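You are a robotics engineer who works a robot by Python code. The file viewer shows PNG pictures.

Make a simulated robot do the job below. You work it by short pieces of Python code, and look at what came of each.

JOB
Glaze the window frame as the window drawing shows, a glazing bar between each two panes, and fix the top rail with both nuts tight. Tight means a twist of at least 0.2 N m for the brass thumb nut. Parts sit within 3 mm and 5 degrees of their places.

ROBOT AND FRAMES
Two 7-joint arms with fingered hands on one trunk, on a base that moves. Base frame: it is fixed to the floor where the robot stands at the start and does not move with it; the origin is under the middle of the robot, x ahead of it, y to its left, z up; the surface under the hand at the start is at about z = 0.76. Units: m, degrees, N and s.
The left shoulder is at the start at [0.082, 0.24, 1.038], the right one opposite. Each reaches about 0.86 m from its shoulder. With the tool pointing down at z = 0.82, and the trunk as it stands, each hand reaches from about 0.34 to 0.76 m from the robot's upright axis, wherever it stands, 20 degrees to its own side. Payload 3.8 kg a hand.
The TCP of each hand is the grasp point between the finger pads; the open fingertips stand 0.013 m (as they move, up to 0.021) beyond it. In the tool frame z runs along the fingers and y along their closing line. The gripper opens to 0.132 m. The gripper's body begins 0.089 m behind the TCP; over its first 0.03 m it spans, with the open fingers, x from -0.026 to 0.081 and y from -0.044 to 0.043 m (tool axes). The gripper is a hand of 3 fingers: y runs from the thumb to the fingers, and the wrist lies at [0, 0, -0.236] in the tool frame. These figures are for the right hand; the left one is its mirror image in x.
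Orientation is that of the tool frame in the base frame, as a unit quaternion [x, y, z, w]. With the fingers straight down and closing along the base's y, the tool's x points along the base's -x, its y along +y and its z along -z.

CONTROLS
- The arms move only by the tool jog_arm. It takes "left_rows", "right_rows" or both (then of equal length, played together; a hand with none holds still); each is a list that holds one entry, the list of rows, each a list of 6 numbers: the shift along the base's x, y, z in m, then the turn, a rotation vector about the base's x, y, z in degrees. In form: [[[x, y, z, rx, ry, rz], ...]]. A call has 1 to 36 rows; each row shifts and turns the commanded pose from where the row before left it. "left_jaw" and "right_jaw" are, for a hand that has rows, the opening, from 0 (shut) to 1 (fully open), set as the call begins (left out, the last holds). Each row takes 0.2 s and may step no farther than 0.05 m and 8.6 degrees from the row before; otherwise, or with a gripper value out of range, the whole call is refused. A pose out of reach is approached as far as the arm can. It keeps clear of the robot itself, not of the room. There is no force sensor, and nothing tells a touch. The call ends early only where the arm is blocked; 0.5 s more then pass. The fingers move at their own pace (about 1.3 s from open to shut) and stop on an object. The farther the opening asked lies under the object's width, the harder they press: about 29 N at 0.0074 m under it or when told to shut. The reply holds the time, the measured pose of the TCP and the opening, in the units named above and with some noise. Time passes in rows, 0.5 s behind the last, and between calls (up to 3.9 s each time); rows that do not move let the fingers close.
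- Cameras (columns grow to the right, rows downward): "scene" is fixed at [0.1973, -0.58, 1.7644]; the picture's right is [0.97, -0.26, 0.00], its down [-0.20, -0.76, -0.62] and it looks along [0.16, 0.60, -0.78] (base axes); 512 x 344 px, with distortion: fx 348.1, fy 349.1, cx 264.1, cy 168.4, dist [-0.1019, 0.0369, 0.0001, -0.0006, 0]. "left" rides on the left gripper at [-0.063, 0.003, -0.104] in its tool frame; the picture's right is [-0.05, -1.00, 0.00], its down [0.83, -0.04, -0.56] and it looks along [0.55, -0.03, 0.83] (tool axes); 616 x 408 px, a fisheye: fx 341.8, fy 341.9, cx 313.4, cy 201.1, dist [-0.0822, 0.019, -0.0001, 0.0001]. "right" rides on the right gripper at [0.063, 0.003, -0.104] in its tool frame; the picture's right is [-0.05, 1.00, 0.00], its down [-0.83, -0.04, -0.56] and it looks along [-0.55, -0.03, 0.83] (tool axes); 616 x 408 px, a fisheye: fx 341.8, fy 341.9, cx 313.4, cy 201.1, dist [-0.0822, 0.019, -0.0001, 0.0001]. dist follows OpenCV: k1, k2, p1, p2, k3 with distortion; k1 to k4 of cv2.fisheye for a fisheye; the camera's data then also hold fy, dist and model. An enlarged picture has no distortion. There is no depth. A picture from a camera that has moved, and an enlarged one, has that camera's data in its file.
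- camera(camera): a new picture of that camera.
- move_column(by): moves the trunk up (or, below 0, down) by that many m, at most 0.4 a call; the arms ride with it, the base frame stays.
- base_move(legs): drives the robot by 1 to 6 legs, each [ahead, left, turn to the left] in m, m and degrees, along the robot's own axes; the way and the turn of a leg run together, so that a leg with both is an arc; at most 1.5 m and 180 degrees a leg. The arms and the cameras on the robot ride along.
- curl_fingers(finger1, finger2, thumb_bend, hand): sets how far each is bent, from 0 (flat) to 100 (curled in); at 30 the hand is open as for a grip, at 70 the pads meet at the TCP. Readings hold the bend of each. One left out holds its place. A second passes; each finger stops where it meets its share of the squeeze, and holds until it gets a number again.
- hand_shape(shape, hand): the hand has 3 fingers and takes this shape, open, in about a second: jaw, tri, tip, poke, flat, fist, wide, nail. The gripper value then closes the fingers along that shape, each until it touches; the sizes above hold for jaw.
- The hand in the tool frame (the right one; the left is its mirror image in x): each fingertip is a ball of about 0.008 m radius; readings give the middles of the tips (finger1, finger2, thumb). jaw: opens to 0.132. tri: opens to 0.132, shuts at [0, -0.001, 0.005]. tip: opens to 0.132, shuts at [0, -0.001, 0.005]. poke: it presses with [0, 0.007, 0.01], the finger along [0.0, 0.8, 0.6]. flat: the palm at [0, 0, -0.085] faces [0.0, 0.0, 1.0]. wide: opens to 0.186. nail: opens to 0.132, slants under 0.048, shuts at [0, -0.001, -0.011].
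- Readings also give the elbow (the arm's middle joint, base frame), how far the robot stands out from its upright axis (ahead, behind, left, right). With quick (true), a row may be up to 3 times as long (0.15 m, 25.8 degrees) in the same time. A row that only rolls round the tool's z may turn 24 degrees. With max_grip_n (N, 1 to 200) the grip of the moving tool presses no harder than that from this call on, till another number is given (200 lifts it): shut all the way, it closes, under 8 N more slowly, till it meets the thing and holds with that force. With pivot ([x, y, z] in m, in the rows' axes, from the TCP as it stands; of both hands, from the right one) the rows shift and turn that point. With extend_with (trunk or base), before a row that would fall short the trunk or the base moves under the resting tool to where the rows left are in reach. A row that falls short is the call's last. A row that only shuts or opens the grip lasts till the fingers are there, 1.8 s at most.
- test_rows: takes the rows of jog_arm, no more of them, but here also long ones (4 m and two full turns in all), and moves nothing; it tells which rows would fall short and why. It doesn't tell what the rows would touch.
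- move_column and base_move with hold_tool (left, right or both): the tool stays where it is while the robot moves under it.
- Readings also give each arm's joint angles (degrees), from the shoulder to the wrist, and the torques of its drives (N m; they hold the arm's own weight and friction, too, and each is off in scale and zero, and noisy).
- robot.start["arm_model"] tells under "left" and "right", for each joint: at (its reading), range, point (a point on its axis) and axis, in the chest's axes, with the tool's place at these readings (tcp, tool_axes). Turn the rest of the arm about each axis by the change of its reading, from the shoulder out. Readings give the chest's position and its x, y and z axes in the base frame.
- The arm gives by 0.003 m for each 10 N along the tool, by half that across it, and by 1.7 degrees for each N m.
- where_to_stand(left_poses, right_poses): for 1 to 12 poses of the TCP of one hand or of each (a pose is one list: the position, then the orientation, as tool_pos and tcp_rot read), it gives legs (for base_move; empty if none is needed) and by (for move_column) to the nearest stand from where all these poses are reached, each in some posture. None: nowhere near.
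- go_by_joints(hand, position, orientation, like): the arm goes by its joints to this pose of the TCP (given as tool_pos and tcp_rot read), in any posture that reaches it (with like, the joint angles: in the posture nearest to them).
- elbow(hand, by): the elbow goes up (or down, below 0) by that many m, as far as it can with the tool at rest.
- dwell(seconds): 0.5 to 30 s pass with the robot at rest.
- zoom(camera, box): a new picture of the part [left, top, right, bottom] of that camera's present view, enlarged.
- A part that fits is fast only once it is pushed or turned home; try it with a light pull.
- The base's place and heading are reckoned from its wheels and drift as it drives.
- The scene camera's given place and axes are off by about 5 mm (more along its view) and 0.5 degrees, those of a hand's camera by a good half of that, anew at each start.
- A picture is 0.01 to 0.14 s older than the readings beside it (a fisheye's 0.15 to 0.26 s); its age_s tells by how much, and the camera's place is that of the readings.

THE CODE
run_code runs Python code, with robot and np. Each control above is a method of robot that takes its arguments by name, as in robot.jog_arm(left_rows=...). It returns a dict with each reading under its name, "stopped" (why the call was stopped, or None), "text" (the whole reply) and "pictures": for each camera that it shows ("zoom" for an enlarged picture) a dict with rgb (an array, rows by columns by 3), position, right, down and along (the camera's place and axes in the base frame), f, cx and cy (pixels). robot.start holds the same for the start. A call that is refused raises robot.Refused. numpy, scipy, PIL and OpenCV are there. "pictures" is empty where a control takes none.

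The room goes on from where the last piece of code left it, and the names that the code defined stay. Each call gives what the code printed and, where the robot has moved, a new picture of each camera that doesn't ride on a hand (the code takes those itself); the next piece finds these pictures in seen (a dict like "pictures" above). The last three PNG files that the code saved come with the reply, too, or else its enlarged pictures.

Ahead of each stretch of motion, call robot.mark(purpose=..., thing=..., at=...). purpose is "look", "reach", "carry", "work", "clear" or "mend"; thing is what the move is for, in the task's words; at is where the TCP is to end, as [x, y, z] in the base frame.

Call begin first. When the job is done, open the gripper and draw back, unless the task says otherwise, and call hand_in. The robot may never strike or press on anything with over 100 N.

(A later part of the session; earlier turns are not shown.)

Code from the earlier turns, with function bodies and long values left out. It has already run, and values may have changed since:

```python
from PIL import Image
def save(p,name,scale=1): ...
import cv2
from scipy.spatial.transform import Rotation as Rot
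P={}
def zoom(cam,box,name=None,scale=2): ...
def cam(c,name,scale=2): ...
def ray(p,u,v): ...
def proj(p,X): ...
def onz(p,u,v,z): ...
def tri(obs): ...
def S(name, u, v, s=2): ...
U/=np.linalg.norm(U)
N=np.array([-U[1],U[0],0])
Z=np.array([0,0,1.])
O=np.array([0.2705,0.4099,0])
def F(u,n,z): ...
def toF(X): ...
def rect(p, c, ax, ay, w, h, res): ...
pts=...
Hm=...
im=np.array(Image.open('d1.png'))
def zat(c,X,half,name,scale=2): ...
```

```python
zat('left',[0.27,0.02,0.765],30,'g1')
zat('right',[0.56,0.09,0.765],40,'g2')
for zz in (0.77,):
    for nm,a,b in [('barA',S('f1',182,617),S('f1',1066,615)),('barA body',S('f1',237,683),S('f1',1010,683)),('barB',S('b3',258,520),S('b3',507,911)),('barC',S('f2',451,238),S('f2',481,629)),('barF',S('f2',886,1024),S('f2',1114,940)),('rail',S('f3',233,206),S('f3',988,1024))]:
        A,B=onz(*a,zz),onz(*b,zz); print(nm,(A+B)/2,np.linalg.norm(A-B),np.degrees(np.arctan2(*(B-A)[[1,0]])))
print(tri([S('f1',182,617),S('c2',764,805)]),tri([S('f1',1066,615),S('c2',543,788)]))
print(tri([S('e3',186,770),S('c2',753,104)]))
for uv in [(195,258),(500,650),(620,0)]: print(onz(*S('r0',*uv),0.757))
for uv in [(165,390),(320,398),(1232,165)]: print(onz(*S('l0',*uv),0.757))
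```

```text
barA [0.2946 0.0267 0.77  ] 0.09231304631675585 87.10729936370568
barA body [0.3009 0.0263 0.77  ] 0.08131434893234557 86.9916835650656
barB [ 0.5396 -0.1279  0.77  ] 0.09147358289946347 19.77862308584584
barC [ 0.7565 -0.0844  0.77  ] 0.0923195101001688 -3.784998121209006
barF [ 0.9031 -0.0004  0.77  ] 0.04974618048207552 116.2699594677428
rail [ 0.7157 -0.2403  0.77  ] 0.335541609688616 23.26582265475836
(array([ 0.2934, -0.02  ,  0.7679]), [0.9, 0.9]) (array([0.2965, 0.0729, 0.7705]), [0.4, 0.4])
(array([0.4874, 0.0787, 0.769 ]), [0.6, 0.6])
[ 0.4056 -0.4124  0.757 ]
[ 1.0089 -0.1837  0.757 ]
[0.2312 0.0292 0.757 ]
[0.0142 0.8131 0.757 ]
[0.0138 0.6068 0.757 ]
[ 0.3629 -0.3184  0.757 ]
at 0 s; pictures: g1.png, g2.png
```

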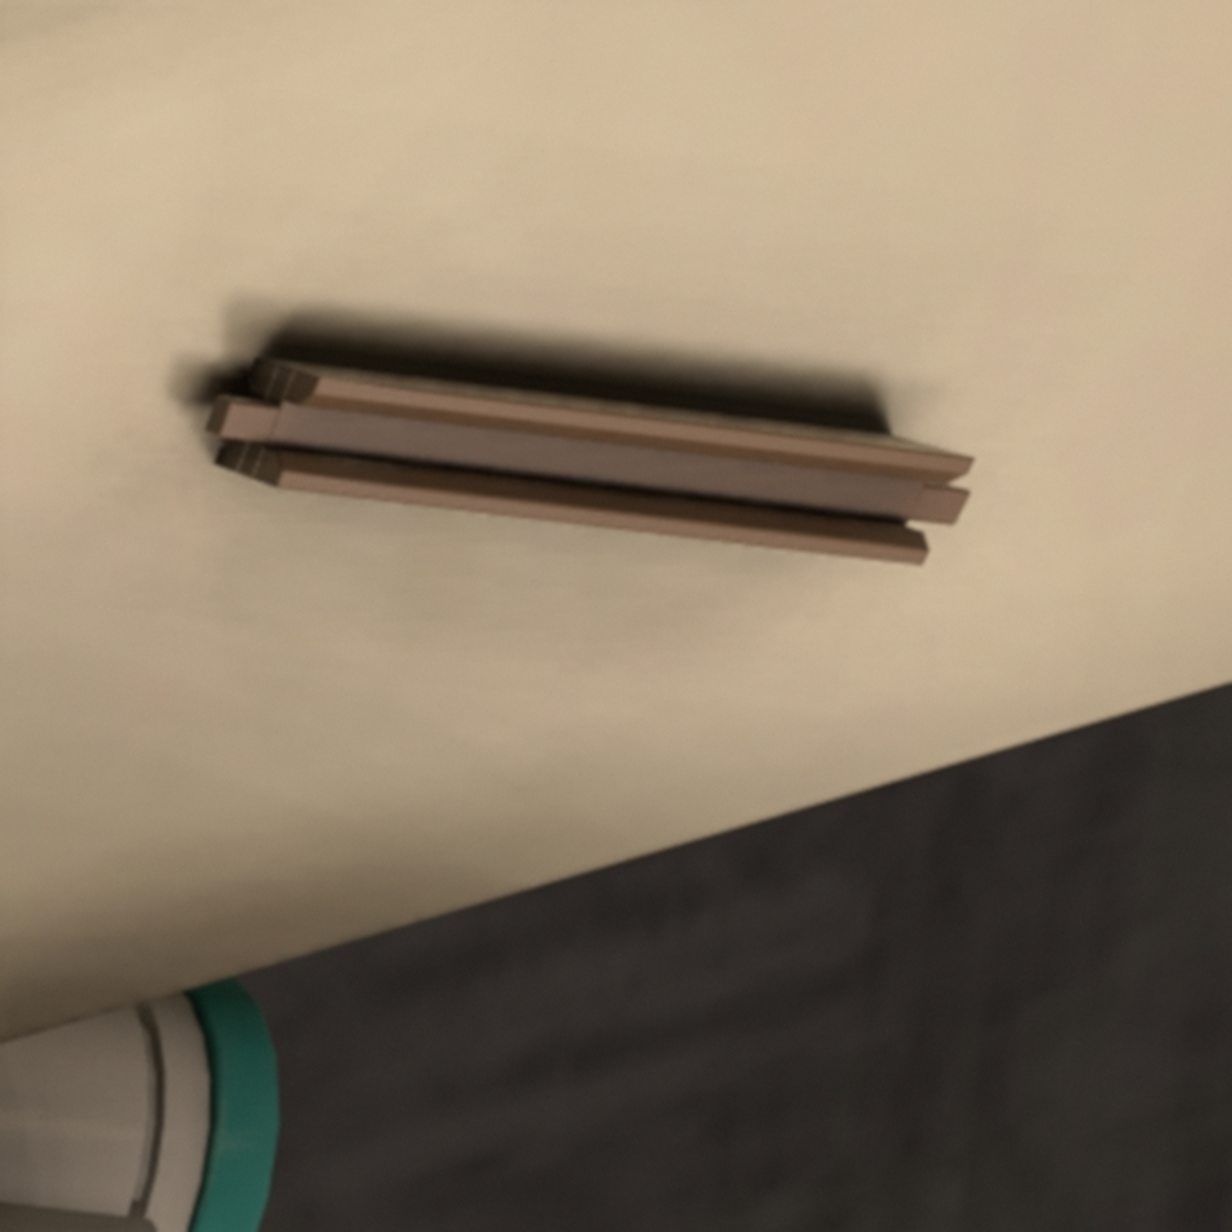

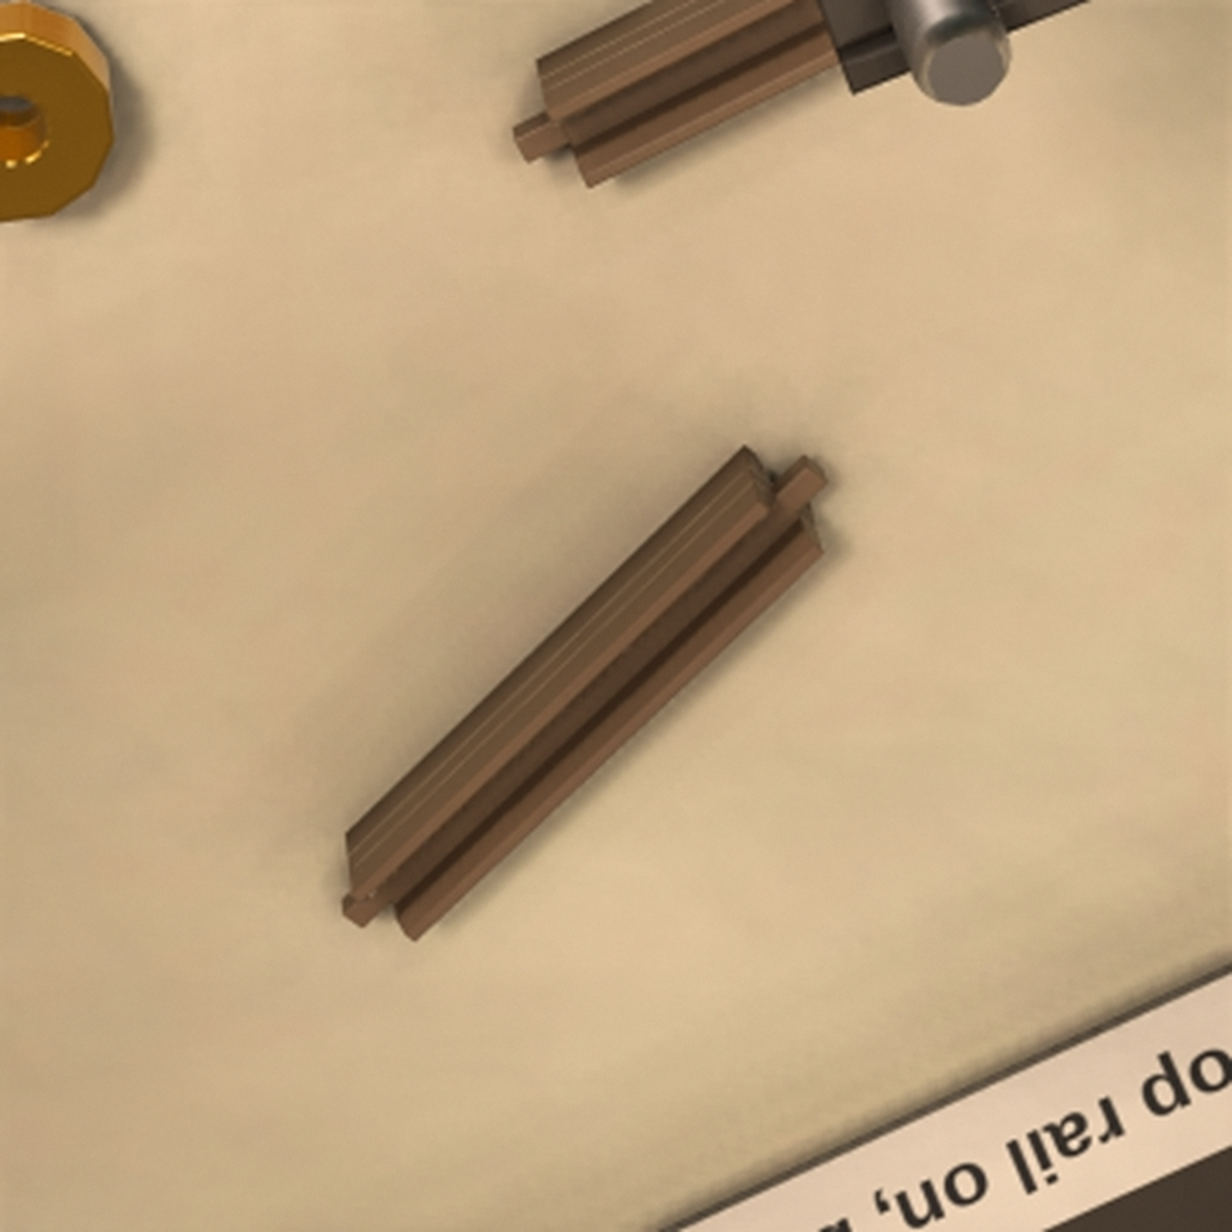

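```python
AM=robot.start['arm_model']; last=dict(robot.start)
def RZ(th): # tool down, turned th degrees about base z from the start orientation
    return Rot.from_euler('z',th,degrees=True)*Rot.from_quat([0,1,0,0])
TH=np.degrees(np.arctan2(U[1],U[0])); print(TH)
def fk(h,q,st=None,all=False):
    st=st or last
    m=AM[h]; T=np.eye(4); pts=[]
    for i in range(7):
        a=np.array(m['axis'][i]);a/=np.linalg.norm(a);p=np.array(m['point'][i])
        pts.append(T[:3,:3]@p+T[:3,3])
        R=Rot.from_rotvec(a*np.radians(q[i]-m['at'][i])).as_matrix()
        D=np.eye(4);D[:3,:3]=R;D[:3,3]=p-R@p;T=T@D
    C=np.array(st['chest axes']).T;c=np.array(st['chest position'])
    pos=C@(T[:3,:3]@np.array(m['tcp'])+T[:3,3])+c
    Rm=C@T[:3,:3]@np.array(m['tool_axes']).T
    if all: return pos,Rm,[C@p+c for p in pts]
    return pos,Rm
for h in ('left','right'): print(fk(h,last[h+'_joint angles']))
def rows_to(p0,R0,p1,R1,n):
    d=(np.array(p1)-p0)/n; r=np.degrees((R1*R0.inv()).as_rotvec())/n
    return [list(map(float,np.r_[d,r]))]*n
def test(h,poses):
    p=np.array(last[h+'_tool_pos']);th=0;rows=[]
    for q,t in poses:
        rows.append([*map(float,np.array(q)-p),0,0,float(t-th)]);p=np.array(q);th=t
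    r=robot.test_rows(**{h+'_rows':[rows]}); print(r['text']); return r
r=test('left',[(F(-0.37,-0.07,0.9),TH),(F(-0.37,-0.07,0.795),TH),(F(-0.37,-0.07,1.0),TH),(F(0.056,0,1.06),TH),(F(0.056,0,0.87),TH),(F(0.056,0,1.06),TH),(F(0.30,0,1.06),TH),(F(0.30,0,0.87),TH)])
print(r.keys())
r=test('left',[(F(-0.37,-0.07,0.9),TH+180),(F(-0.37,-0.07,0.795),TH+180),(F(-0.37,-0.07,1.0),TH+180),(F(0.056,0,1.06),TH+180),(F(0.056,0,0.87),TH+180),(F(0.056,0,1.06),TH+180),(F(0.30,0,1.06),TH+180),(F(0.30,0,0.87),TH+180)])
```

```text
-69.04592103276265
(array([0.293 , 0.3272, 1.1531]), array([[-1.    ,  0.0013,  0.0005],
       [ 0.0013,  1.    , -0.0017],
       [-0.0005, -0.0017, -1.    ]]))
(array([0.3016, 0.0322, 1.1989]), array([[-1.    ,  0.0009,  0.0006],
       [ 0.0008,  1.    ,  0.0005],
       [-0.0006,  0.0006, -1.    ]]))
left hand would fall short: row 1, 2, 3, 4 (row 1: joint 2, 6 at its end (1 is at the shoulder); short by 0.322 m and 43.0 degrees; another posture of the arm reaches the last pose; with extend_with the robot looks for a place from which the rows are in reach)
left fingertips at the last pose, as now bent (base frame): [[0.451, 0.145, 0.865], [0.442, 0.167, 0.865], [0.308, 0.103, 0.866]]
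dict_keys(['stopped', 'text', 'left hand would fall short', 'left fingertips at the last pose, as now bent (base frame)', 'pictures'])
left hand would fall short: row 1, 2, 3, 4 (row 1: joint 2, 6 at its end (1 is at the shoulder); short by 0.323 m and 69.0 degrees; another posture of the arm reaches the last pose; with extend_with the robot looks for a place from which the rows are in reach)
left fingertips at the last pose, as now bent (base frame): [[0.304, 0.115, 0.865], [0.313, 0.092, 0.865], [0.448, 0.157, 0.866]]
at 0 s; pictures: scene
```

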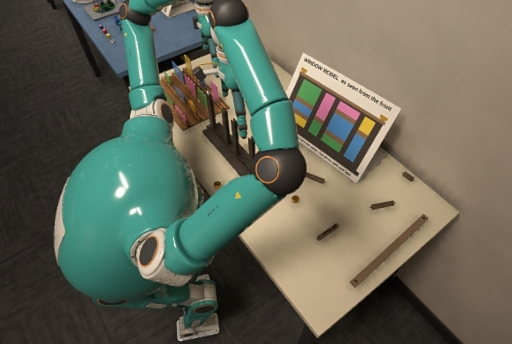

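```python
from scipy.optimize import least_squares
def _prep(h):
    m=AM[h];A=np.array(m['axis'],float);A/=np.linalg.norm(A,axis=1)[:,None]
    return A,np.array(m['point'],float),np.array(m['at']),np.array(m['tcp']),np.array(m['tool_axes']).T,np.array(m['range'],float)
PM={h:_prep(h) for h in ('left','right')}
def rod(a,t):
    K=np.array([[0,-a[2],a[1]],[a[2],0,-a[0]],[-a[1],a[0],0]]);return np.eye(3)+np.sin(t)*K+(1-np.cos(t))*K@K
def fkj(h,q):
    A,Pn,at,tcp,TA,rg=PM[h];R=np.eye(3);t=np.zeros(3);ax=[];ps=[]
    for i in range(7):
        ax.append(R@A[i]);ps.append(R@Pn[i]+t)
        Ri=rod(A[i],np.radians(q[i]-at[i]));t=R@(Pn[i]-Ri@Pn[i])+t;R=R@Ri
    p=R@tcp+t;ax=np.array(ax);ps=np.array(ps)
    J=np.vstack([np.cross(ax,p-ps).T,ax.T])
    return p,R@TA,J,ps
def ik(h,pos,R,q0,chest=None,it=150,free7=False):
    c,C=chest or (np.array(last['chest position']),np.array(last['chest axes']).T)
    pt=C.T@(np.array(pos)-c);Rt=C.T@R.as_matrix();rg=PM[h][5].copy()
    if free7: rg[6]=[-1000,1000]
    q=np.array(q0,float)
    for k in range(it):
        p,Rm,J,ps=fkj(h,q)
        e=np.r_[pt-p,0.3*Rot.from_matrix(Rt@Rm.T).as_rotvec()];J=J.copy();J[3:]*=0.3
        Jp=J.T@np.linalg.inv(J@J.T+1e-4*np.eye(6))
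        g=np.exp(-(q-rg[:,0])/12)-np.exp(-(rg[:,1]-q)/12)
        dq=Jp@e+((np.eye(7)-Jp@J)@g*0.1 if k<it-10 else 0)
        dq*=min(1,0.3/np.abs(dq).max()) if np.abs(dq).max()>0 else 1
        q=np.clip(q+np.degrees(dq),rg[:,0],rg[:,1])
    mg=np.minimum(q-rg[:,0],rg[:,1]-q)
    return q,np.linalg.norm(e),mg.min(),C@ps[3]+c
def best(h,pos,R,chest=None,free7=True):
    out=[]
    for q0 in ([40,60,0,80,-30,60,0],[60,30,-40,80,0,60,0],[20,80,40,80,-60,60,0],[90,50,-60,80,-30,80,0]):
        out.append(ik(h,pos,R,q0,chest,60,free7))
    ok=[o for o in out if o[1]<1e-3]
    return max(ok,key=lambda o:o[2]) if ok else min(out,key=lambda o:o[1])
KL={'yelS':(F(-0.37,-0.07,0.795),TH),'yelS up':(F(-0.37,-0.07,0.95),TH),'pinkS':(F(-0.137,-0.07,0.795),TH),'pinkS up':(F(-0.137,-0.07,1.0),TH),'blueW':(F(-0.37,0.04,0.83),TH),
'bay1 up':(F(0.056,0,1.05),TH),'bay1 dn':(F(0.056,0,0.87),TH),'bay4 up':(F(0.30,0,1.06),TH),'bay4 dn':(F(0.30,0,0.87),TH),'nut1':([0.235,0.142,0.77],TH),'studL':(F(0,0,0.97),TH)}
KR={'A':([0.2946,0.0267,0.77],-93),'B':([0.54,-0.128,0.77],20),'C':([0.7565,-0.084,0.77],-4),'D':([0.6,0.11,0.77],-48),'E':([0.48,0.10,0.77],-69),'F':([0.903,0,0.77],-64),'rail':([0.716,-0.24,0.77],23),'nut2':([0.479,0.015,0.77],0),
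'bay1 up':(F(0.056,0,0.98),TH),'bay1 dn':(F(0.056,0,0.87),TH),'bay4 up':(F(0.30,0,0.98),TH),'bay4 dn':(F(0.30,0,0.87),TH),'studR':(F(0.335,0,0.97),TH),'nut1':([0.235,0.142,0.77],TH)}
np.set_printoptions(precision=3,suppress=True,linewidth=150)
for h,K in (('left',KL),('right',KR)):
    for k,(p,t) in K.items():
        q,e,m,el=best(h,p,RZ(t)); print(h,k,np.round(p,3),np.round(q),round(e,3),round(m),el)
```

```text
left yelS [0.073 0.73  0.795] [ -44.   57.   68.   87.  -92.   89. -201.] 0.0 22 [-0.128  0.509  1.037]
left yelS up [0.073 0.73  0.95 ] [-55.  62.  91.  82. -85. 106. 158.] 0.0 9 [-0.115  0.513  1.103]
left pinkS [0.156 0.513 0.795] [-45.  54.  66. 135.  86. -90.  24.] 0.0 9 [-0.143  0.498  1.035]
left pinkS up [0.156 0.513 1.   ] [-58.  62. 110. 124. -63. 110. 205.] 0.0 5 [-0.12   0.506  1.122]
left blueW [0.176 0.77  0.83 ] [ -40.   76.   64.   70.  -87.   90. -200.] 0.0 25 [-0.031  0.554  1.066]
left bay1 up [0.291 0.358 1.05 ] [  87.  130.  -25.  126.  -45.  101. -122.] 0.0 14 [0.049 0.516 1.207]
left bay1 dn [0.291 0.358 0.87 ] [-32.  95.  70. 140. 103. -89.  69.] 0.0 4 [0.071 0.561 1.103]
left bay4 up [0.378 0.13  1.06 ] [144.  71. -71. 115. -54. 102. -77.] 0.0 13 [0.313 0.411 1.218]
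left bay4 dn [0.378 0.13  0.87 ] [107.  66. -60. 132.  99. -96. 112.] 0.0 12 [0.354 0.426 1.071]
left nut1 [0.235 0.142 0.77 ] [  84.   59.  -63.  144.   76. -101.  137.] 0.105 0 [0.337 0.428 0.959]
left studL [0.27 0.41 0.97] [ -44.   88.   99.  130.  116. -105.   57.] 0.0 10 [0.026 0.557 1.117]
right A [0.295 0.027 0.77 ] [105.  30. -74. 126.  80. -94. 121.] 0.0 18 [ 0.41  -0.249  0.989]
right B [ 0.54  -0.128  0.77 ] [ 123.   56. -101.   95.  -80.   68.  132.] 0.0 46 [ 0.385 -0.361  1.112]
right C [ 0.756 -0.084  0.77 ] [ 120.   22. -108.   22.  -56.   77.  116.] 0.059 20 [ 0.404 -0.151  1.022]
right D [0.6  0.11 0.77] [118.   5. -74.  30.  86. -86.   8.] 0.0 28 [ 0.385 -0.097  1.027]
right E [0.48 0.1  0.77] [ 119.   23.  -84.   80.  -88.   81. -118.] 0.0 34 [ 0.414 -0.188  1.053]
right F [0.903 0.    0.77 ] [116.  22. -87.  27.  99. -69.   4.] 0.186 25 [ 0.402 -0.144  1.022]
right rail [ 0.716 -0.24   0.77 ] [114.  30. -96.  11. -69.  83.  72.] 0.001 9 [ 0.416 -0.237  1.03 ]
right nut2 [0.479 0.015 0.77 ] [126.  37. -98.  95.  99. -69.  -8.] 0.0 44 [ 0.412 -0.258  1.108]
right bay1 up [0.291 0.358 0.98 ] [ 163.  -23.  -69.    5.  -66.  101. -127.] 0.025 0 [0.223 0.048 1.162]
right bay1 dn [0.291 0.358 0.87 ] [ 150.  -23.  -82.   23.  -65.   89. -119.] 0.074 0 [0.246 0.048 1.119]
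right bay4 up [0.378 0.13  0.98 ] [ 141.   25.  -74.   89.  -68.   93. -105.] 0.0 22 [ 0.384 -0.168  1.188]
right bay4 dn [0.378 0.13  0.87 ] [ 129.   22.  -77.   95.  -80.   88. -100.] 0.0 27 [ 0.405 -0.168  1.114]
right studR [0.39  0.097 0.97 ] [ 139.   30.  -74.   94.  -69.   93. -105.] 0.0 22 [ 0.392 -0.201  1.181]
right nut1 [0.235 0.142 0.77 ] [121.   8. -83. 110. -94.  83. -73.] 0.0 31 [ 0.392 -0.109  1.047]
at 0 s; pictures: none, as the robot has not moved
```

```python
def pose(p,t): return [*map(float,p),*map(float,RZ(t).as_quat())]
r=robot.where_to_stand(left_poses=[pose(*v) for v in KL.values()]);print(r['text'])
r=robot.where_to_stand(right_poses=[pose(*v) for k,v in KR.items() if k in 'A B C D E rail nut2 studR'.split() or 'bay' in k]);print(r['text'])
r=robot.where_to_stand(right_poses=[pose(*KR['F'])]);print(r['text'])
r=robot.where_to_stand(right_poses=[pose(*KR['C'])]);print(r['text'])
r=robot.where_to_stand(right_poses=[pose(*KR['A'])]);print(r['text'])
r=robot.where_to_stand(left_poses=[pose(*KL['nut1'])]);print(r['text'])
zoom('scene',[40,150,330,344],'h1')
```

```text
legs: [[-0.075, 0.075, 0.0]]
by: 0.0
legs: [[0.075, 0.0, 0.0], [0.0, 0.0, 30.0]]
by: 0.1
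legs: [[0.15, 0.0, 0.0], [0.0, 0.0, 60.0]]
by: 0.0
legs: [[0.15, 0.0, 0.0], [0.0, 0.0, 15.0]]
by: 0.0
legs: []
by: 0.0
legs: []
by: 0.1
at 0 s; pictures: scene, h1.png
```

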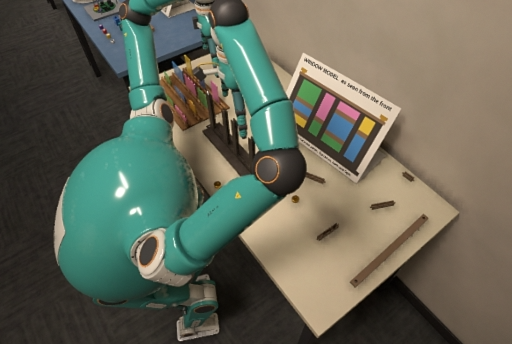

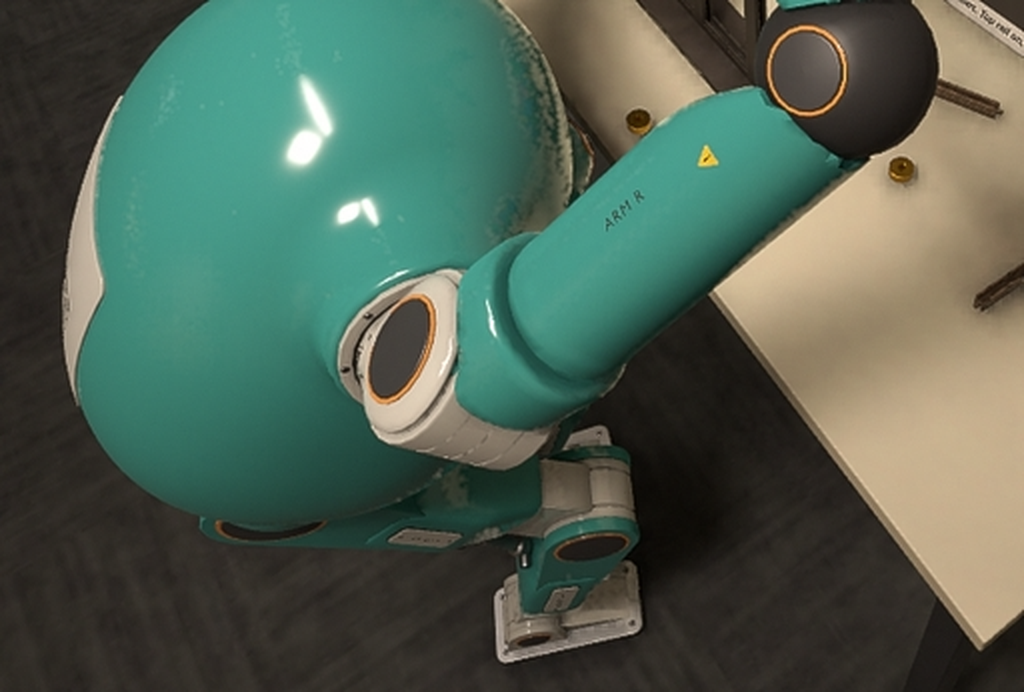

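```python
HN=TH+90
def chest_at(u,n,hd,up=0):
    b=F(u,n,0);Rz=Rot.from_euler('z',HN+hd,degrees=True).as_matrix()
    bow=29-up*150; c=np.array([0.046-up*0.25,0,1.049+up])
    return b+Rz@c, Rz@Rot.from_euler('y',bow,degrees=True).as_matrix()
print(toF([0,0,0]))
def quickm(h,p,t,ch):
    q,e,m,el=ik(h,p,RZ(t),[90,50,-60,80,-60,80,0],ch,40,True)
    if e>1e-3 or m<15:
        q2,e2,m2,el2=ik(h,p,RZ(t),[20,70,20,80,-70,80,0],ch,40,True)
        if e2<1e-3 and (e>1e-3 or m2>m): q,e,m=q2,e2,m2
    return round(m) if e<1.5e-3 else -round(e*1000)
import time;t0=time.time()
print(list(KL),list(KR))
for up in (0,0.08):
  for u0,n0,hd in [(0.2,-0.45,0),(0.25,-0.42,0),(0.2,-0.42,10),(0.25,-0.42,10),(0.3,-0.42,10),(0.25,-0.40,20),(0.3,-0.42,20),(0.15,-0.42,0),(0.3,-0.45,30)]:
    ch=chest_at(u0,n0,hd,up)
    print(up,u0,n0,hd,[quickm('left',*v,ch) for v in KL.values()],[quickm('right',*v,ch) for v in KR.values()])
print(time.time()-t0)
```

```text
[ 0.286 -0.399  0.   ]
['yelS', 'yelS up', 'pinkS', 'pinkS up', 'blueW', 'bay1 up', 'bay1 dn', 'bay4 up', 'bay4 dn', 'nut1', 'studL'] ['A', 'B', 'C', 'D', 'E', 'F', 'rail', 'nut2', 'bay1 up', 'bay1 dn', 'bay4 up', 'bay4 dn', 'studR', 'nut1']
0 0.2 -0.45 0 [27, 21, 14, 14, 31, 10, 20, 12, 23, 23, 13] [2, 39, -42, 29, 28, -231, -14, 36, 17, 23, 15, 21, 15, 12]
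0 0.25 -0.42 0 [24, 18, 15, 18, 34, 8, 18, 13, 23, 11, 13] [0, 34, 9, 29, 28, -174, 34, 30, 17, 24, 16, 22, 16, 15]
0 0.2 -0.42 10 [40, 18, 15, 19, 26, 12, 21, 12, 24, 27, 15] [-96, 32, 33, 30, 28, -135, 35, 20, 18, 23, 14, 14, 13, -9]
0 0.25 -0.42 10 [41, 17, 18, 20, 25, 11, 20, 13, 23, 19, 14] [-66, 27, 34, 29, 29, -123, 38, 20, 17, 23, 15, 18, 15, 7]
0 0.3 -0.42 10 [39, 22, 23, 16, 24, 9, 20, 13, 23, 12, 12] [-23, 24, 35, 29, 28, -114, 39, 22, 16, 23, 16, 22, 16, 15]
0 0.25 -0.4 20 [32, 14, 22, 10, 24, 12, 21, 12, 24, 23, 15] [-169, 18, 38, 32, 17, -74, 34, 14, 18, 23, 14, 6, 10, -27]
0 0.3 -0.42 20 [30, 12, 28, 9, 24, 11, 20, 12, 23, 20, 14] [-90, 18, 37, 30, 24, -82, 37, 15, 17, 23, 15, 15, 14, 7]
0 0.15 -0.42 0 [21, 15, 5, 17, 36, 12, 21, 12, 24, 28, 14] [-44, 42, -32, 29, 29, -190, -17, 30, 18, 23, 14, 20, 13, 1]
0 0.3 -0.45 30 [28, 13, 26, 11, -48, 11, 21, 10, 23, 28, 15] [-124, 24, 39, 34, 22, -92, 29, 17, 16, 23, 12, 12, 13, 2]
0.08 0.2 -0.45 0 [43, 31, 20, 20, 38, 16, 28, 18, 30, 31, 20] [12, 50, -74, 38, 37, -269, -36, 46, 23, 30, 21, 28, 21, 20]
0.08 0.25 -0.42 0 [40, 27, 18, 19, 40, 15, 22, 19, 29, 19, 20] [10, 44, -35, 37, 36, -205, 26, 39, 23, 26, 22, 28, 22, 23]
0.08 0.2 -0.42 10 [47, 28, 22, 17, 34, 17, 27, 19, 30, 34, 21] [-14, 40, -16, 38, 38, -173, 27, 30, 23, 30, 19, 18, 17, 8]
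0.08 0.25 -0.42 10 [46, 27, 26, 18, 34, 16, 27, 19, 30, 27, 20] [2, 36, 11, 38, 37, -162, 46, 30, 23, 30, 21, 22, 20, 15]
0.08 0.3 -0.42 10 [44, 25, 31, 19, 32, 15, 27, 19, 29, 20, 20] [7, 33, 31, 37, 36, -153, 48, 31, 23, 30, 22, 28, 22, 24]
0.08 0.25 -0.4 20 [39, 22, 30, 17, 32, 17, 27, 19, 29, 31, 21] [-76, 26, 42, 40, 26, -103, 50, 17, 24, 30, 11, 10, 8, 6]
0.08 0.3 -0.42 20 [37, 21, 36, 17, -19, 16, 27, 19, 29, 28, 20] [-9, 26, 40, 39, 34, -109, 52, 23, 23, 30, 20, 19, 16, 16]
0.08 0.15 -0.42 0 [36, 25, 13, 17, 42, 17, 28, 19, 30, 35, 21] [5, 52, -64, 38, 37, -196, -38, 40, 23, 30, 20, 24, 20, 10]
0.08 0.3 -0.45 30 [14, 21, 34, 18, -71, 17, 28, 17, 20, 34, 21] [-37, 27, 43, 42, 31, -117, 46, 22, 23, 30, 17, 15, 13, 11]
11.73258662223816
at 0 s; pictures: none, as the robot has not moved
```

```python
zoom('left',[360,90,600,330],'i1')
zoom('scene',[130,200,260,344],'i2')
for u0,n0,hd in [(0.40,-0.38,40),(0.45,-0.38,45),(0.45,-0.36,40),(0.45,-0.33,30),(0.45,-0.30,21),(0.42,-0.36,50),(0.45,-0.38,55),(0.38,-0.35,45),(0.45,-0.34,45)]:
    ch=chest_at(u0,n0,hd,0)
    print(u0,n0,hd,quickm('right',*KR['F'],ch))
r=test('right',[([0.6,0,1.0],-64),([0.903,0,0.77],-64)])
r=test('right',[([0.6,0,1.0],-64),([0.76,0,0.77],-64)])
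```

```text
0.4 -0.38 40 31
0.45 -0.38 45 34
0.45 -0.36 40 33
0.45 -0.33 30 31
0.45 -0.3 21 30
0.42 -0.36 50 41
0.45 -0.38 55 41
0.38 -0.35 45 43
0.45 -0.34 45 41
right hand would fall short: row 2 (row 2: joint 7 at its end (1 is at the shoulder); short by 0.314 m and 0.0 degrees; no clear posture reaches the last pose from here; it does with the base 0.3 m ahead and 0.0 to the left; with extend_with the robot looks for a place from which the rows are in reach)
right fingertips at the last pose, as now bent (base frame): [[0.965, 0.044, 0.766], [0.976, 0.022, 0.766], [0.836, -0.032, 0.767]]
right hand would fall short: row 2 (row 2: joint 7 at its end (1 is at the shoulder); short by 0.171 m and 0.0 degrees; no clear posture reaches the last pose from here; it does with the base 0.2 m ahead and 0.0 to the left; with extend_with the robot looks for a place from which the rows are in reach)
right fingertips at the last pose, as now bent (base frame): [[0.822, 0.044, 0.766], [0.833, 0.022, 0.766], [0.693, -0.032, 0.767]]
at 0 s; pictures: scene, i1.png, i2.png
```

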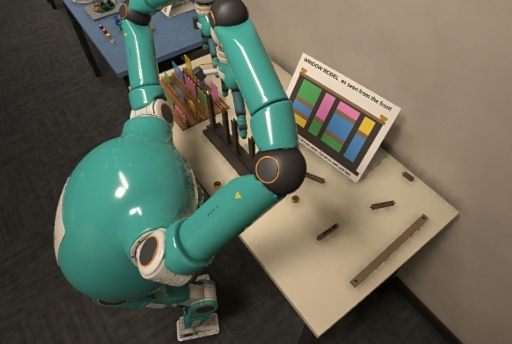

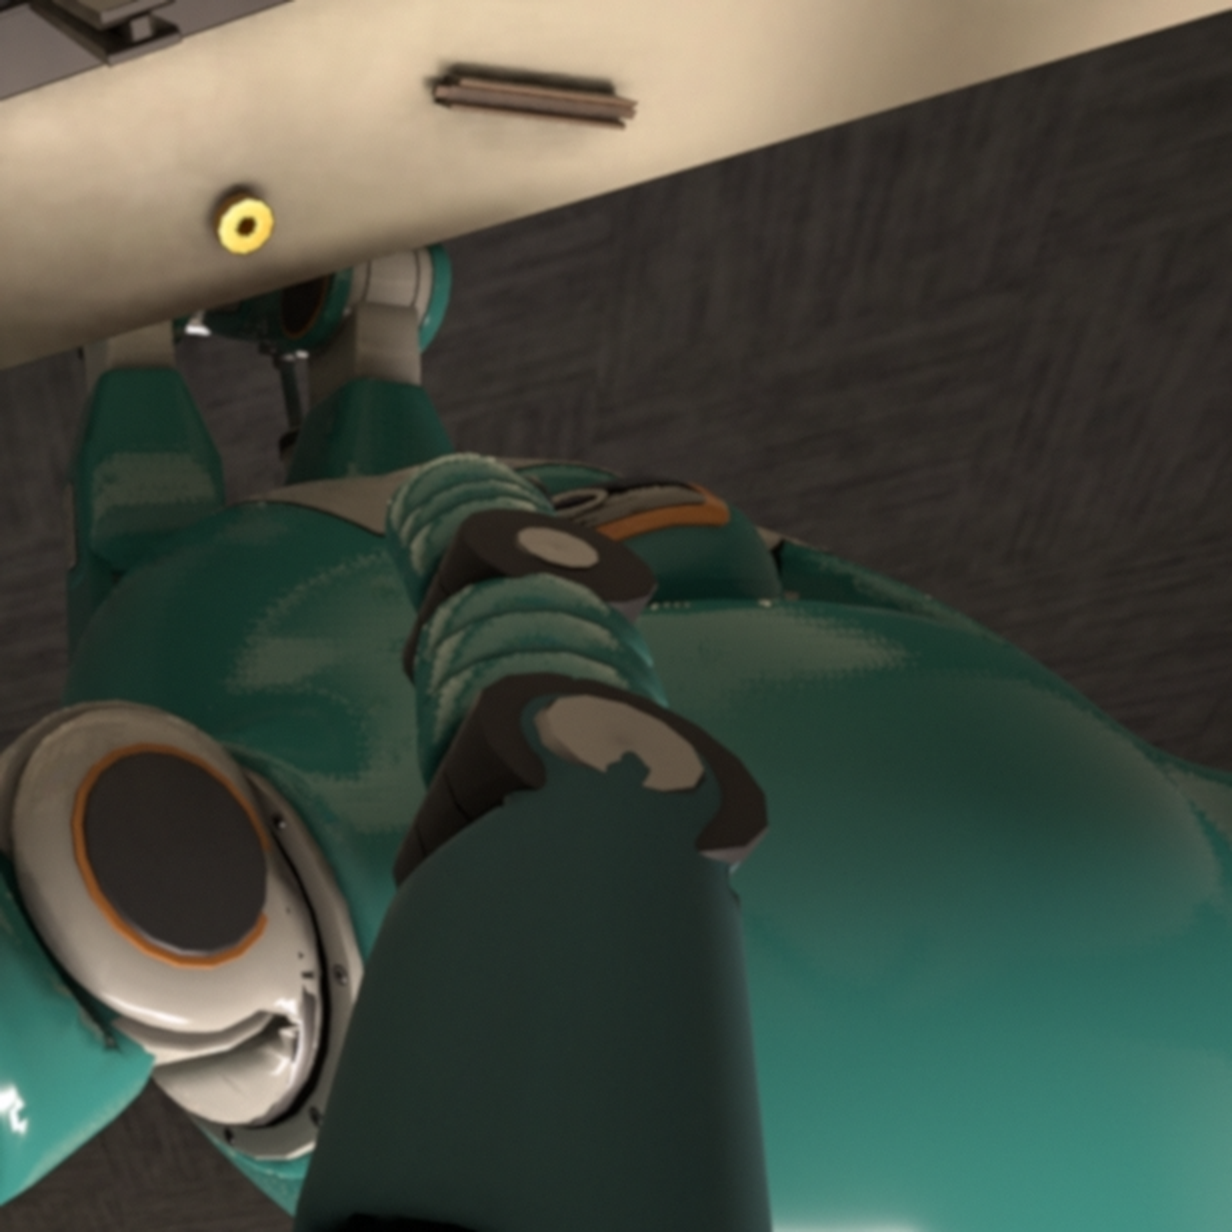

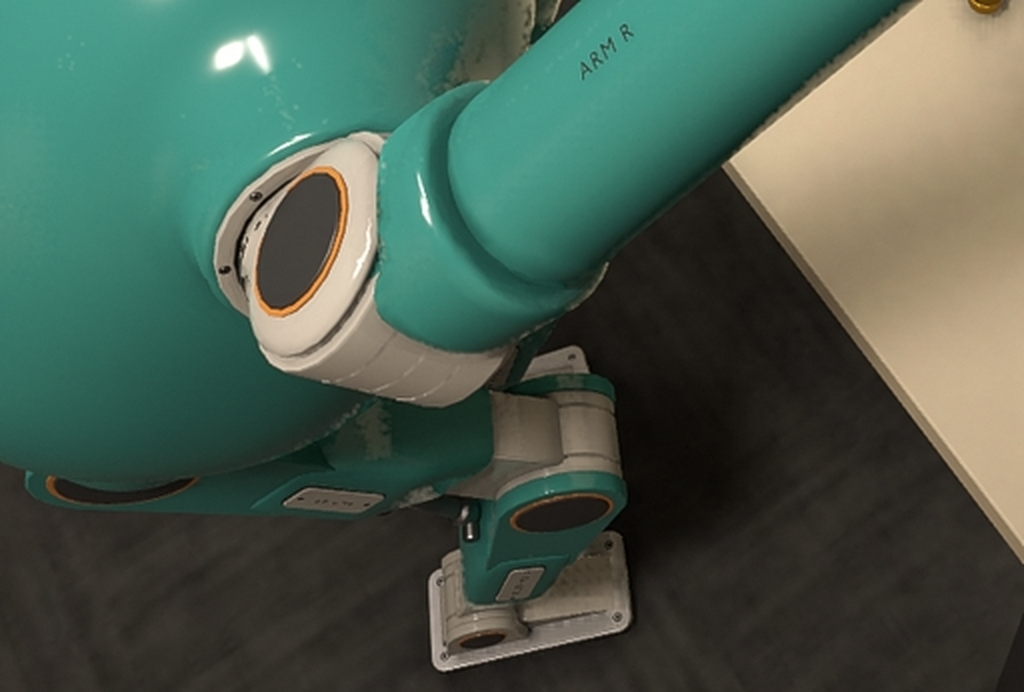

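```python
print('skirting foot',toF(onz(*S('f3',165,583),0)),toF(onz(*S('f3',358,513),0)))
print('table back edge',toF(onz(*S('f2',420,1230),0.758)),toF(onz(*S('f2',1230,995),0.758)))
print('F',toF([0.9031,-0.0004,0.77]))
print('board BR',toF(tri([S('a1',29,394),S('d1',891,1024,3)])[0]),toF(onz(*S('f2',1082,180),0.758)))
print('board TR',toF(tri([S('a1',159,831),S('d1',1253,432,3)])[0]))
print('board TL',toF(tri([S('a1',941,604),S('z1',166,23,1)])[0]))
print('board BL',toF(onz(*S('c3',1143,515),0.758)))
zoom('scene',[370,150,490,344],'j1')
zoom('right',[293,285,333,322],'j2')
```

```text
skirting foot [1.638 0.491 0.   ] [1.482 0.495 0.   ]
table back edge [0.755 0.48  0.758] [0.576 0.479 0.758]
F [0.609 0.444 0.77 ]
board BR [0.512 0.26  0.779] [0.519 0.276 0.758]
board TR [0.493 0.407 1.034]
Traceback (most recent call last):
  File "code16", line 7, in <module>
    print('board TL',toF(tri([S('a1',941,604),S('z1',166,23,1)])[0]))
                                              ~^^^^^^^^^^^^^^^
  File "code3", line 29, in S
    return (P[name],(u+0.5)/s-0.5,(v+0.5)/s-0.5)
            ~^^^^^^
KeyError: 'z1'
at 0 s; pictures: none, as the robot has not moved
```

```python
print('board BL',toF(onz(*S('c3',1143,515),0.758)))
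zoom('scene',[370,150,490,344],'j1')
zoom('right',[293,285,333,322],'j2')
```

```text
board BL [0.105 0.219 0.758]
at 0 s; pictures: j1.png, j2.png
```

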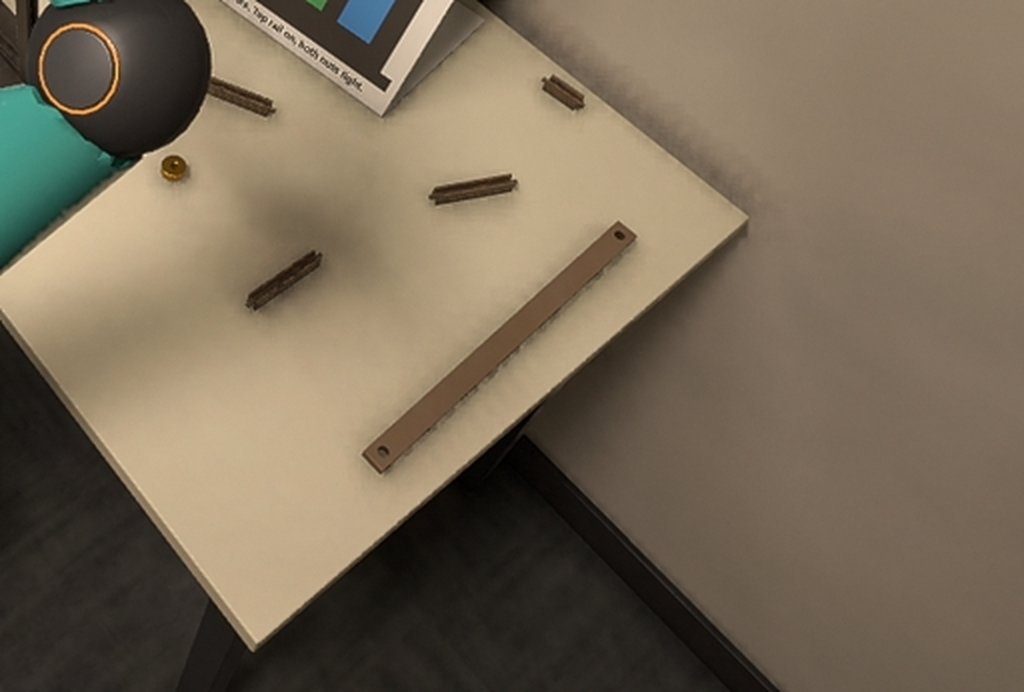

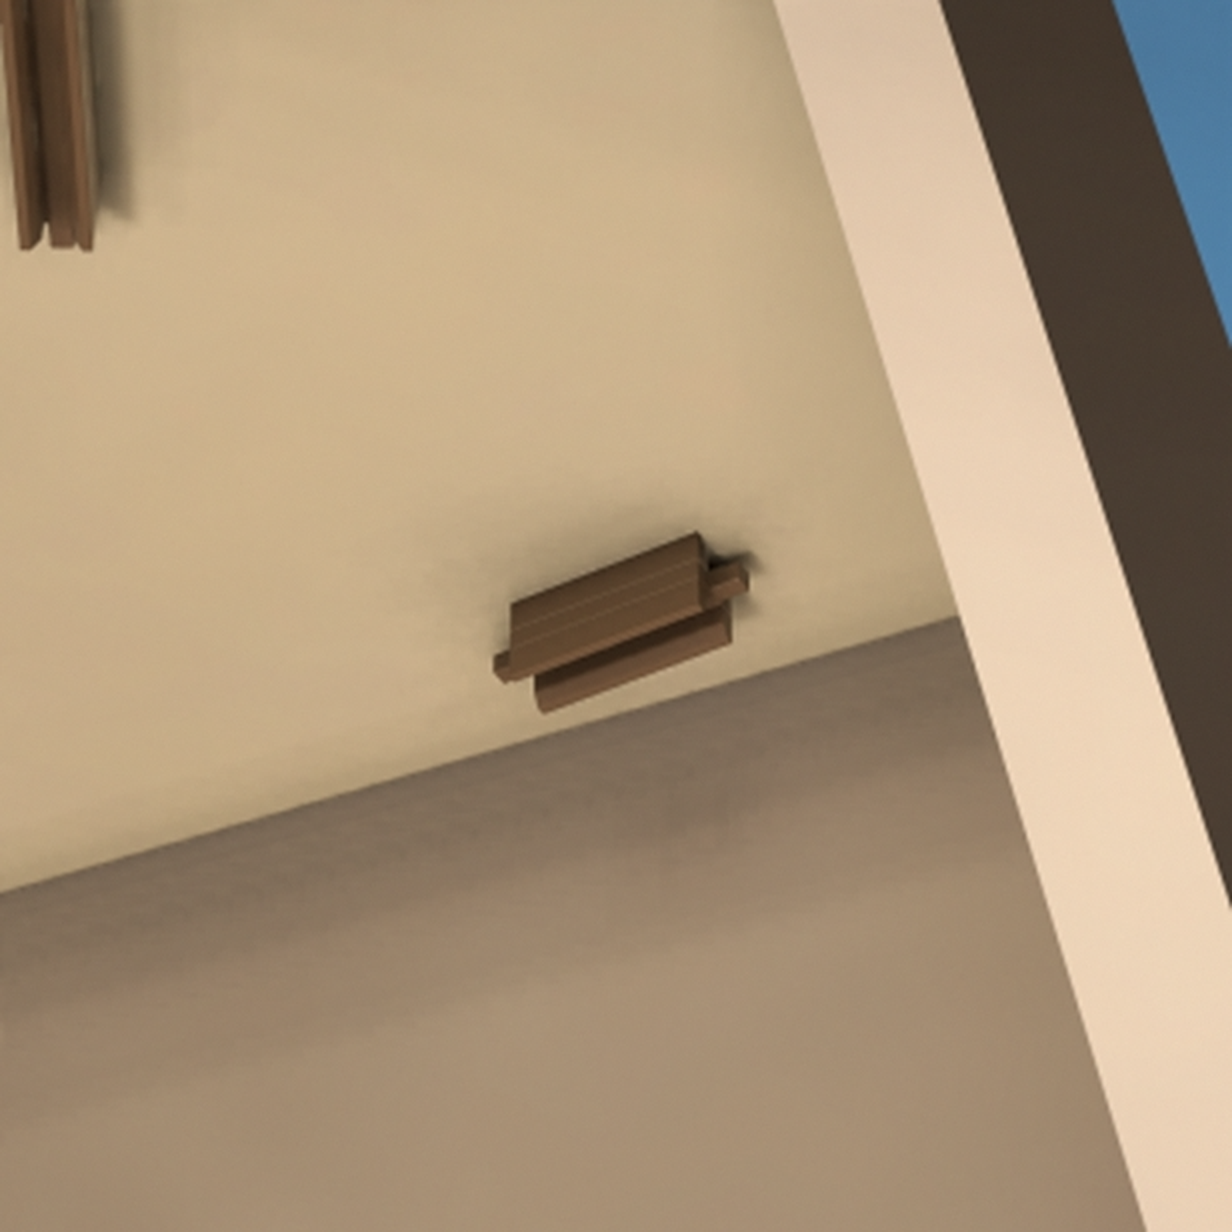

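```python
np.set_printoptions(precision=4,suppress=True,linewidth=150)
def upd(r):
    for k,v in r.items():
        if k not in('pictures',): last[k]=v
    if r.get('stopped'): print('STOPPED',r['stopped'])
    return r
tg=F(0.26,-0.43,0);turn=HN+2
a=np.radians(turn); 
# arc: body-frame way for the wanted displacement
d=Rot.from_euler('z',-turn/2,degrees=True).apply(tg)*(a/2)/np.sin(a/2)
print(tg,d)
robot.mark(purpose='reach',thing='window frame and pane rack',at=[float(x) for x in Rot.from_euler('z',turn,degrees=True).apply(last['left_tool_pos'])+tg+[0,0,0.06]])
r=upd(robot.base_move(legs=[[float(d[0]),float(d[1]),float(turn)]]));print(r['text'])
r=upd(robot.move_column(by=0.06));print(r['text'])
cam('left','l1');cam('right','r1')
```

```text
[-0.0381  0.0133  0.    ] [-0.0349  0.0208  0.    ]
time: 1.7
left_tool_pos: [0.1011, 0.4292, 1.1521]
left_tcp_rot: [-0.202, 0.979, 0.0, -0.001]
left_opening: 0.132
left_shape: jaw
left_bend: [30.0, 30.0, 30.0]
left_fingertips: [[-0.011, 0.0738, 0.0053], [0.0127, 0.0745, 0.0053], [0.0, -0.0751, 0.0041]]
left_joint angles: [53.8, 129.3, 20.4, 106.6, -36.8, 115.1, -46.6]
left_joint torques: [3.07, 6.07, 3.44, -5.27, -0.01, 0.0, -0.14]
left_elbow: [-0.1478, 0.5033, 1.2434]
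right_tool_pos: [0.227, 0.1614, 1.198]
right_tcp_rot: [-0.202, 0.979, 0.001, 0.0]
right_opening: 0.1316
right_shape: jaw
right_bend: [30.0, 30.0, 30.0]
right_fingertips: [[0.0121, 0.074, 0.0047], [-0.0119, 0.0734, 0.0056], [-0.0009, -0.0743, 0.0038]]
right_joint angles: [158.6, 37.6, -58.6, 84.6, -47.2, 115.2, -170.1]
right_joint torques: [7.27, 4.27, 4.44, -4.93, 0.07, -0.07, 0.0]
right_elbow: [0.3516, -0.0656, 1.2906]
trunk travel left (down, up): [-0.35, 0.132]
robot x, y, heading: [-0.0361, 0.0125, 23.2]
stands out: [0.399, 0.28, 0.571, 0.301]
chest position: [0.0032, 0.0319, 1.0492]
chest axes: [[0.8025, 0.3459, -0.4862], [-0.3958, 0.9184, 0.0002], [0.4466, 0.1922, 0.8738]]
time: 3.0
left_tool_pos: [0.103, 0.4316, 1.2132]
left_tcp_rot: [-0.203, 0.979, -0.001, -0.002]
left_opening: 0.132
left_shape: jaw
left_bend: [30.0, 30.0, 30.0]
left_fingertips: [[-0.011, 0.0738, 0.0053], [0.0127, 0.0745, 0.0053], [0.0, -0.0751, 0.0041]]
left_joint angles: [38.8, 129.2, 25.6, 104.8, -38.3, 112.8, -49.1]
left_joint torques: [5.06, 6.25, 3.79, -5.19, 0.04, 0.08, -0.08]
left_elbow: [-0.1569, 0.4916, 1.3131]
right_tool_pos: [0.2273, 0.1623, 1.2562]
right_tcp_rot: [-0.202, 0.979, 0.0, -0.001]
right_opening: 0.1316
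right_shape: jaw
right_bend: [30.0, 30.0, 30.0]
right_fingertips: [[0.0121, 0.074, 0.0047], [-0.0119, 0.0734, 0.0056], [-0.0009, -0.0743, 0.0038]]
right_joint angles: [150.4, 36.6, -57.6, 83.3, -49.2, 115.4, -172.5]
right_joint torques: [7.8, 3.9, 4.7, -5.31, 0.17, 0.09, 0.03]
right_elbow: [0.3388, -0.0718, 1.3486]
trunk travel left (down, up): [-0.41, 0.072]
robot x, y, heading: [-0.0362, 0.0126, 23.2]
stands out: [0.387, 0.28, 0.567, 0.303]
chest position: [-0.011, 0.0264, 1.1099]
chest axes: [[0.8478, 0.3658, -0.384], [-0.3962, 0.9182, -0.0002], [0.3525, 0.1523, 0.9233]]
at 3 s; pictures: scene, l1.png, r1.png
```

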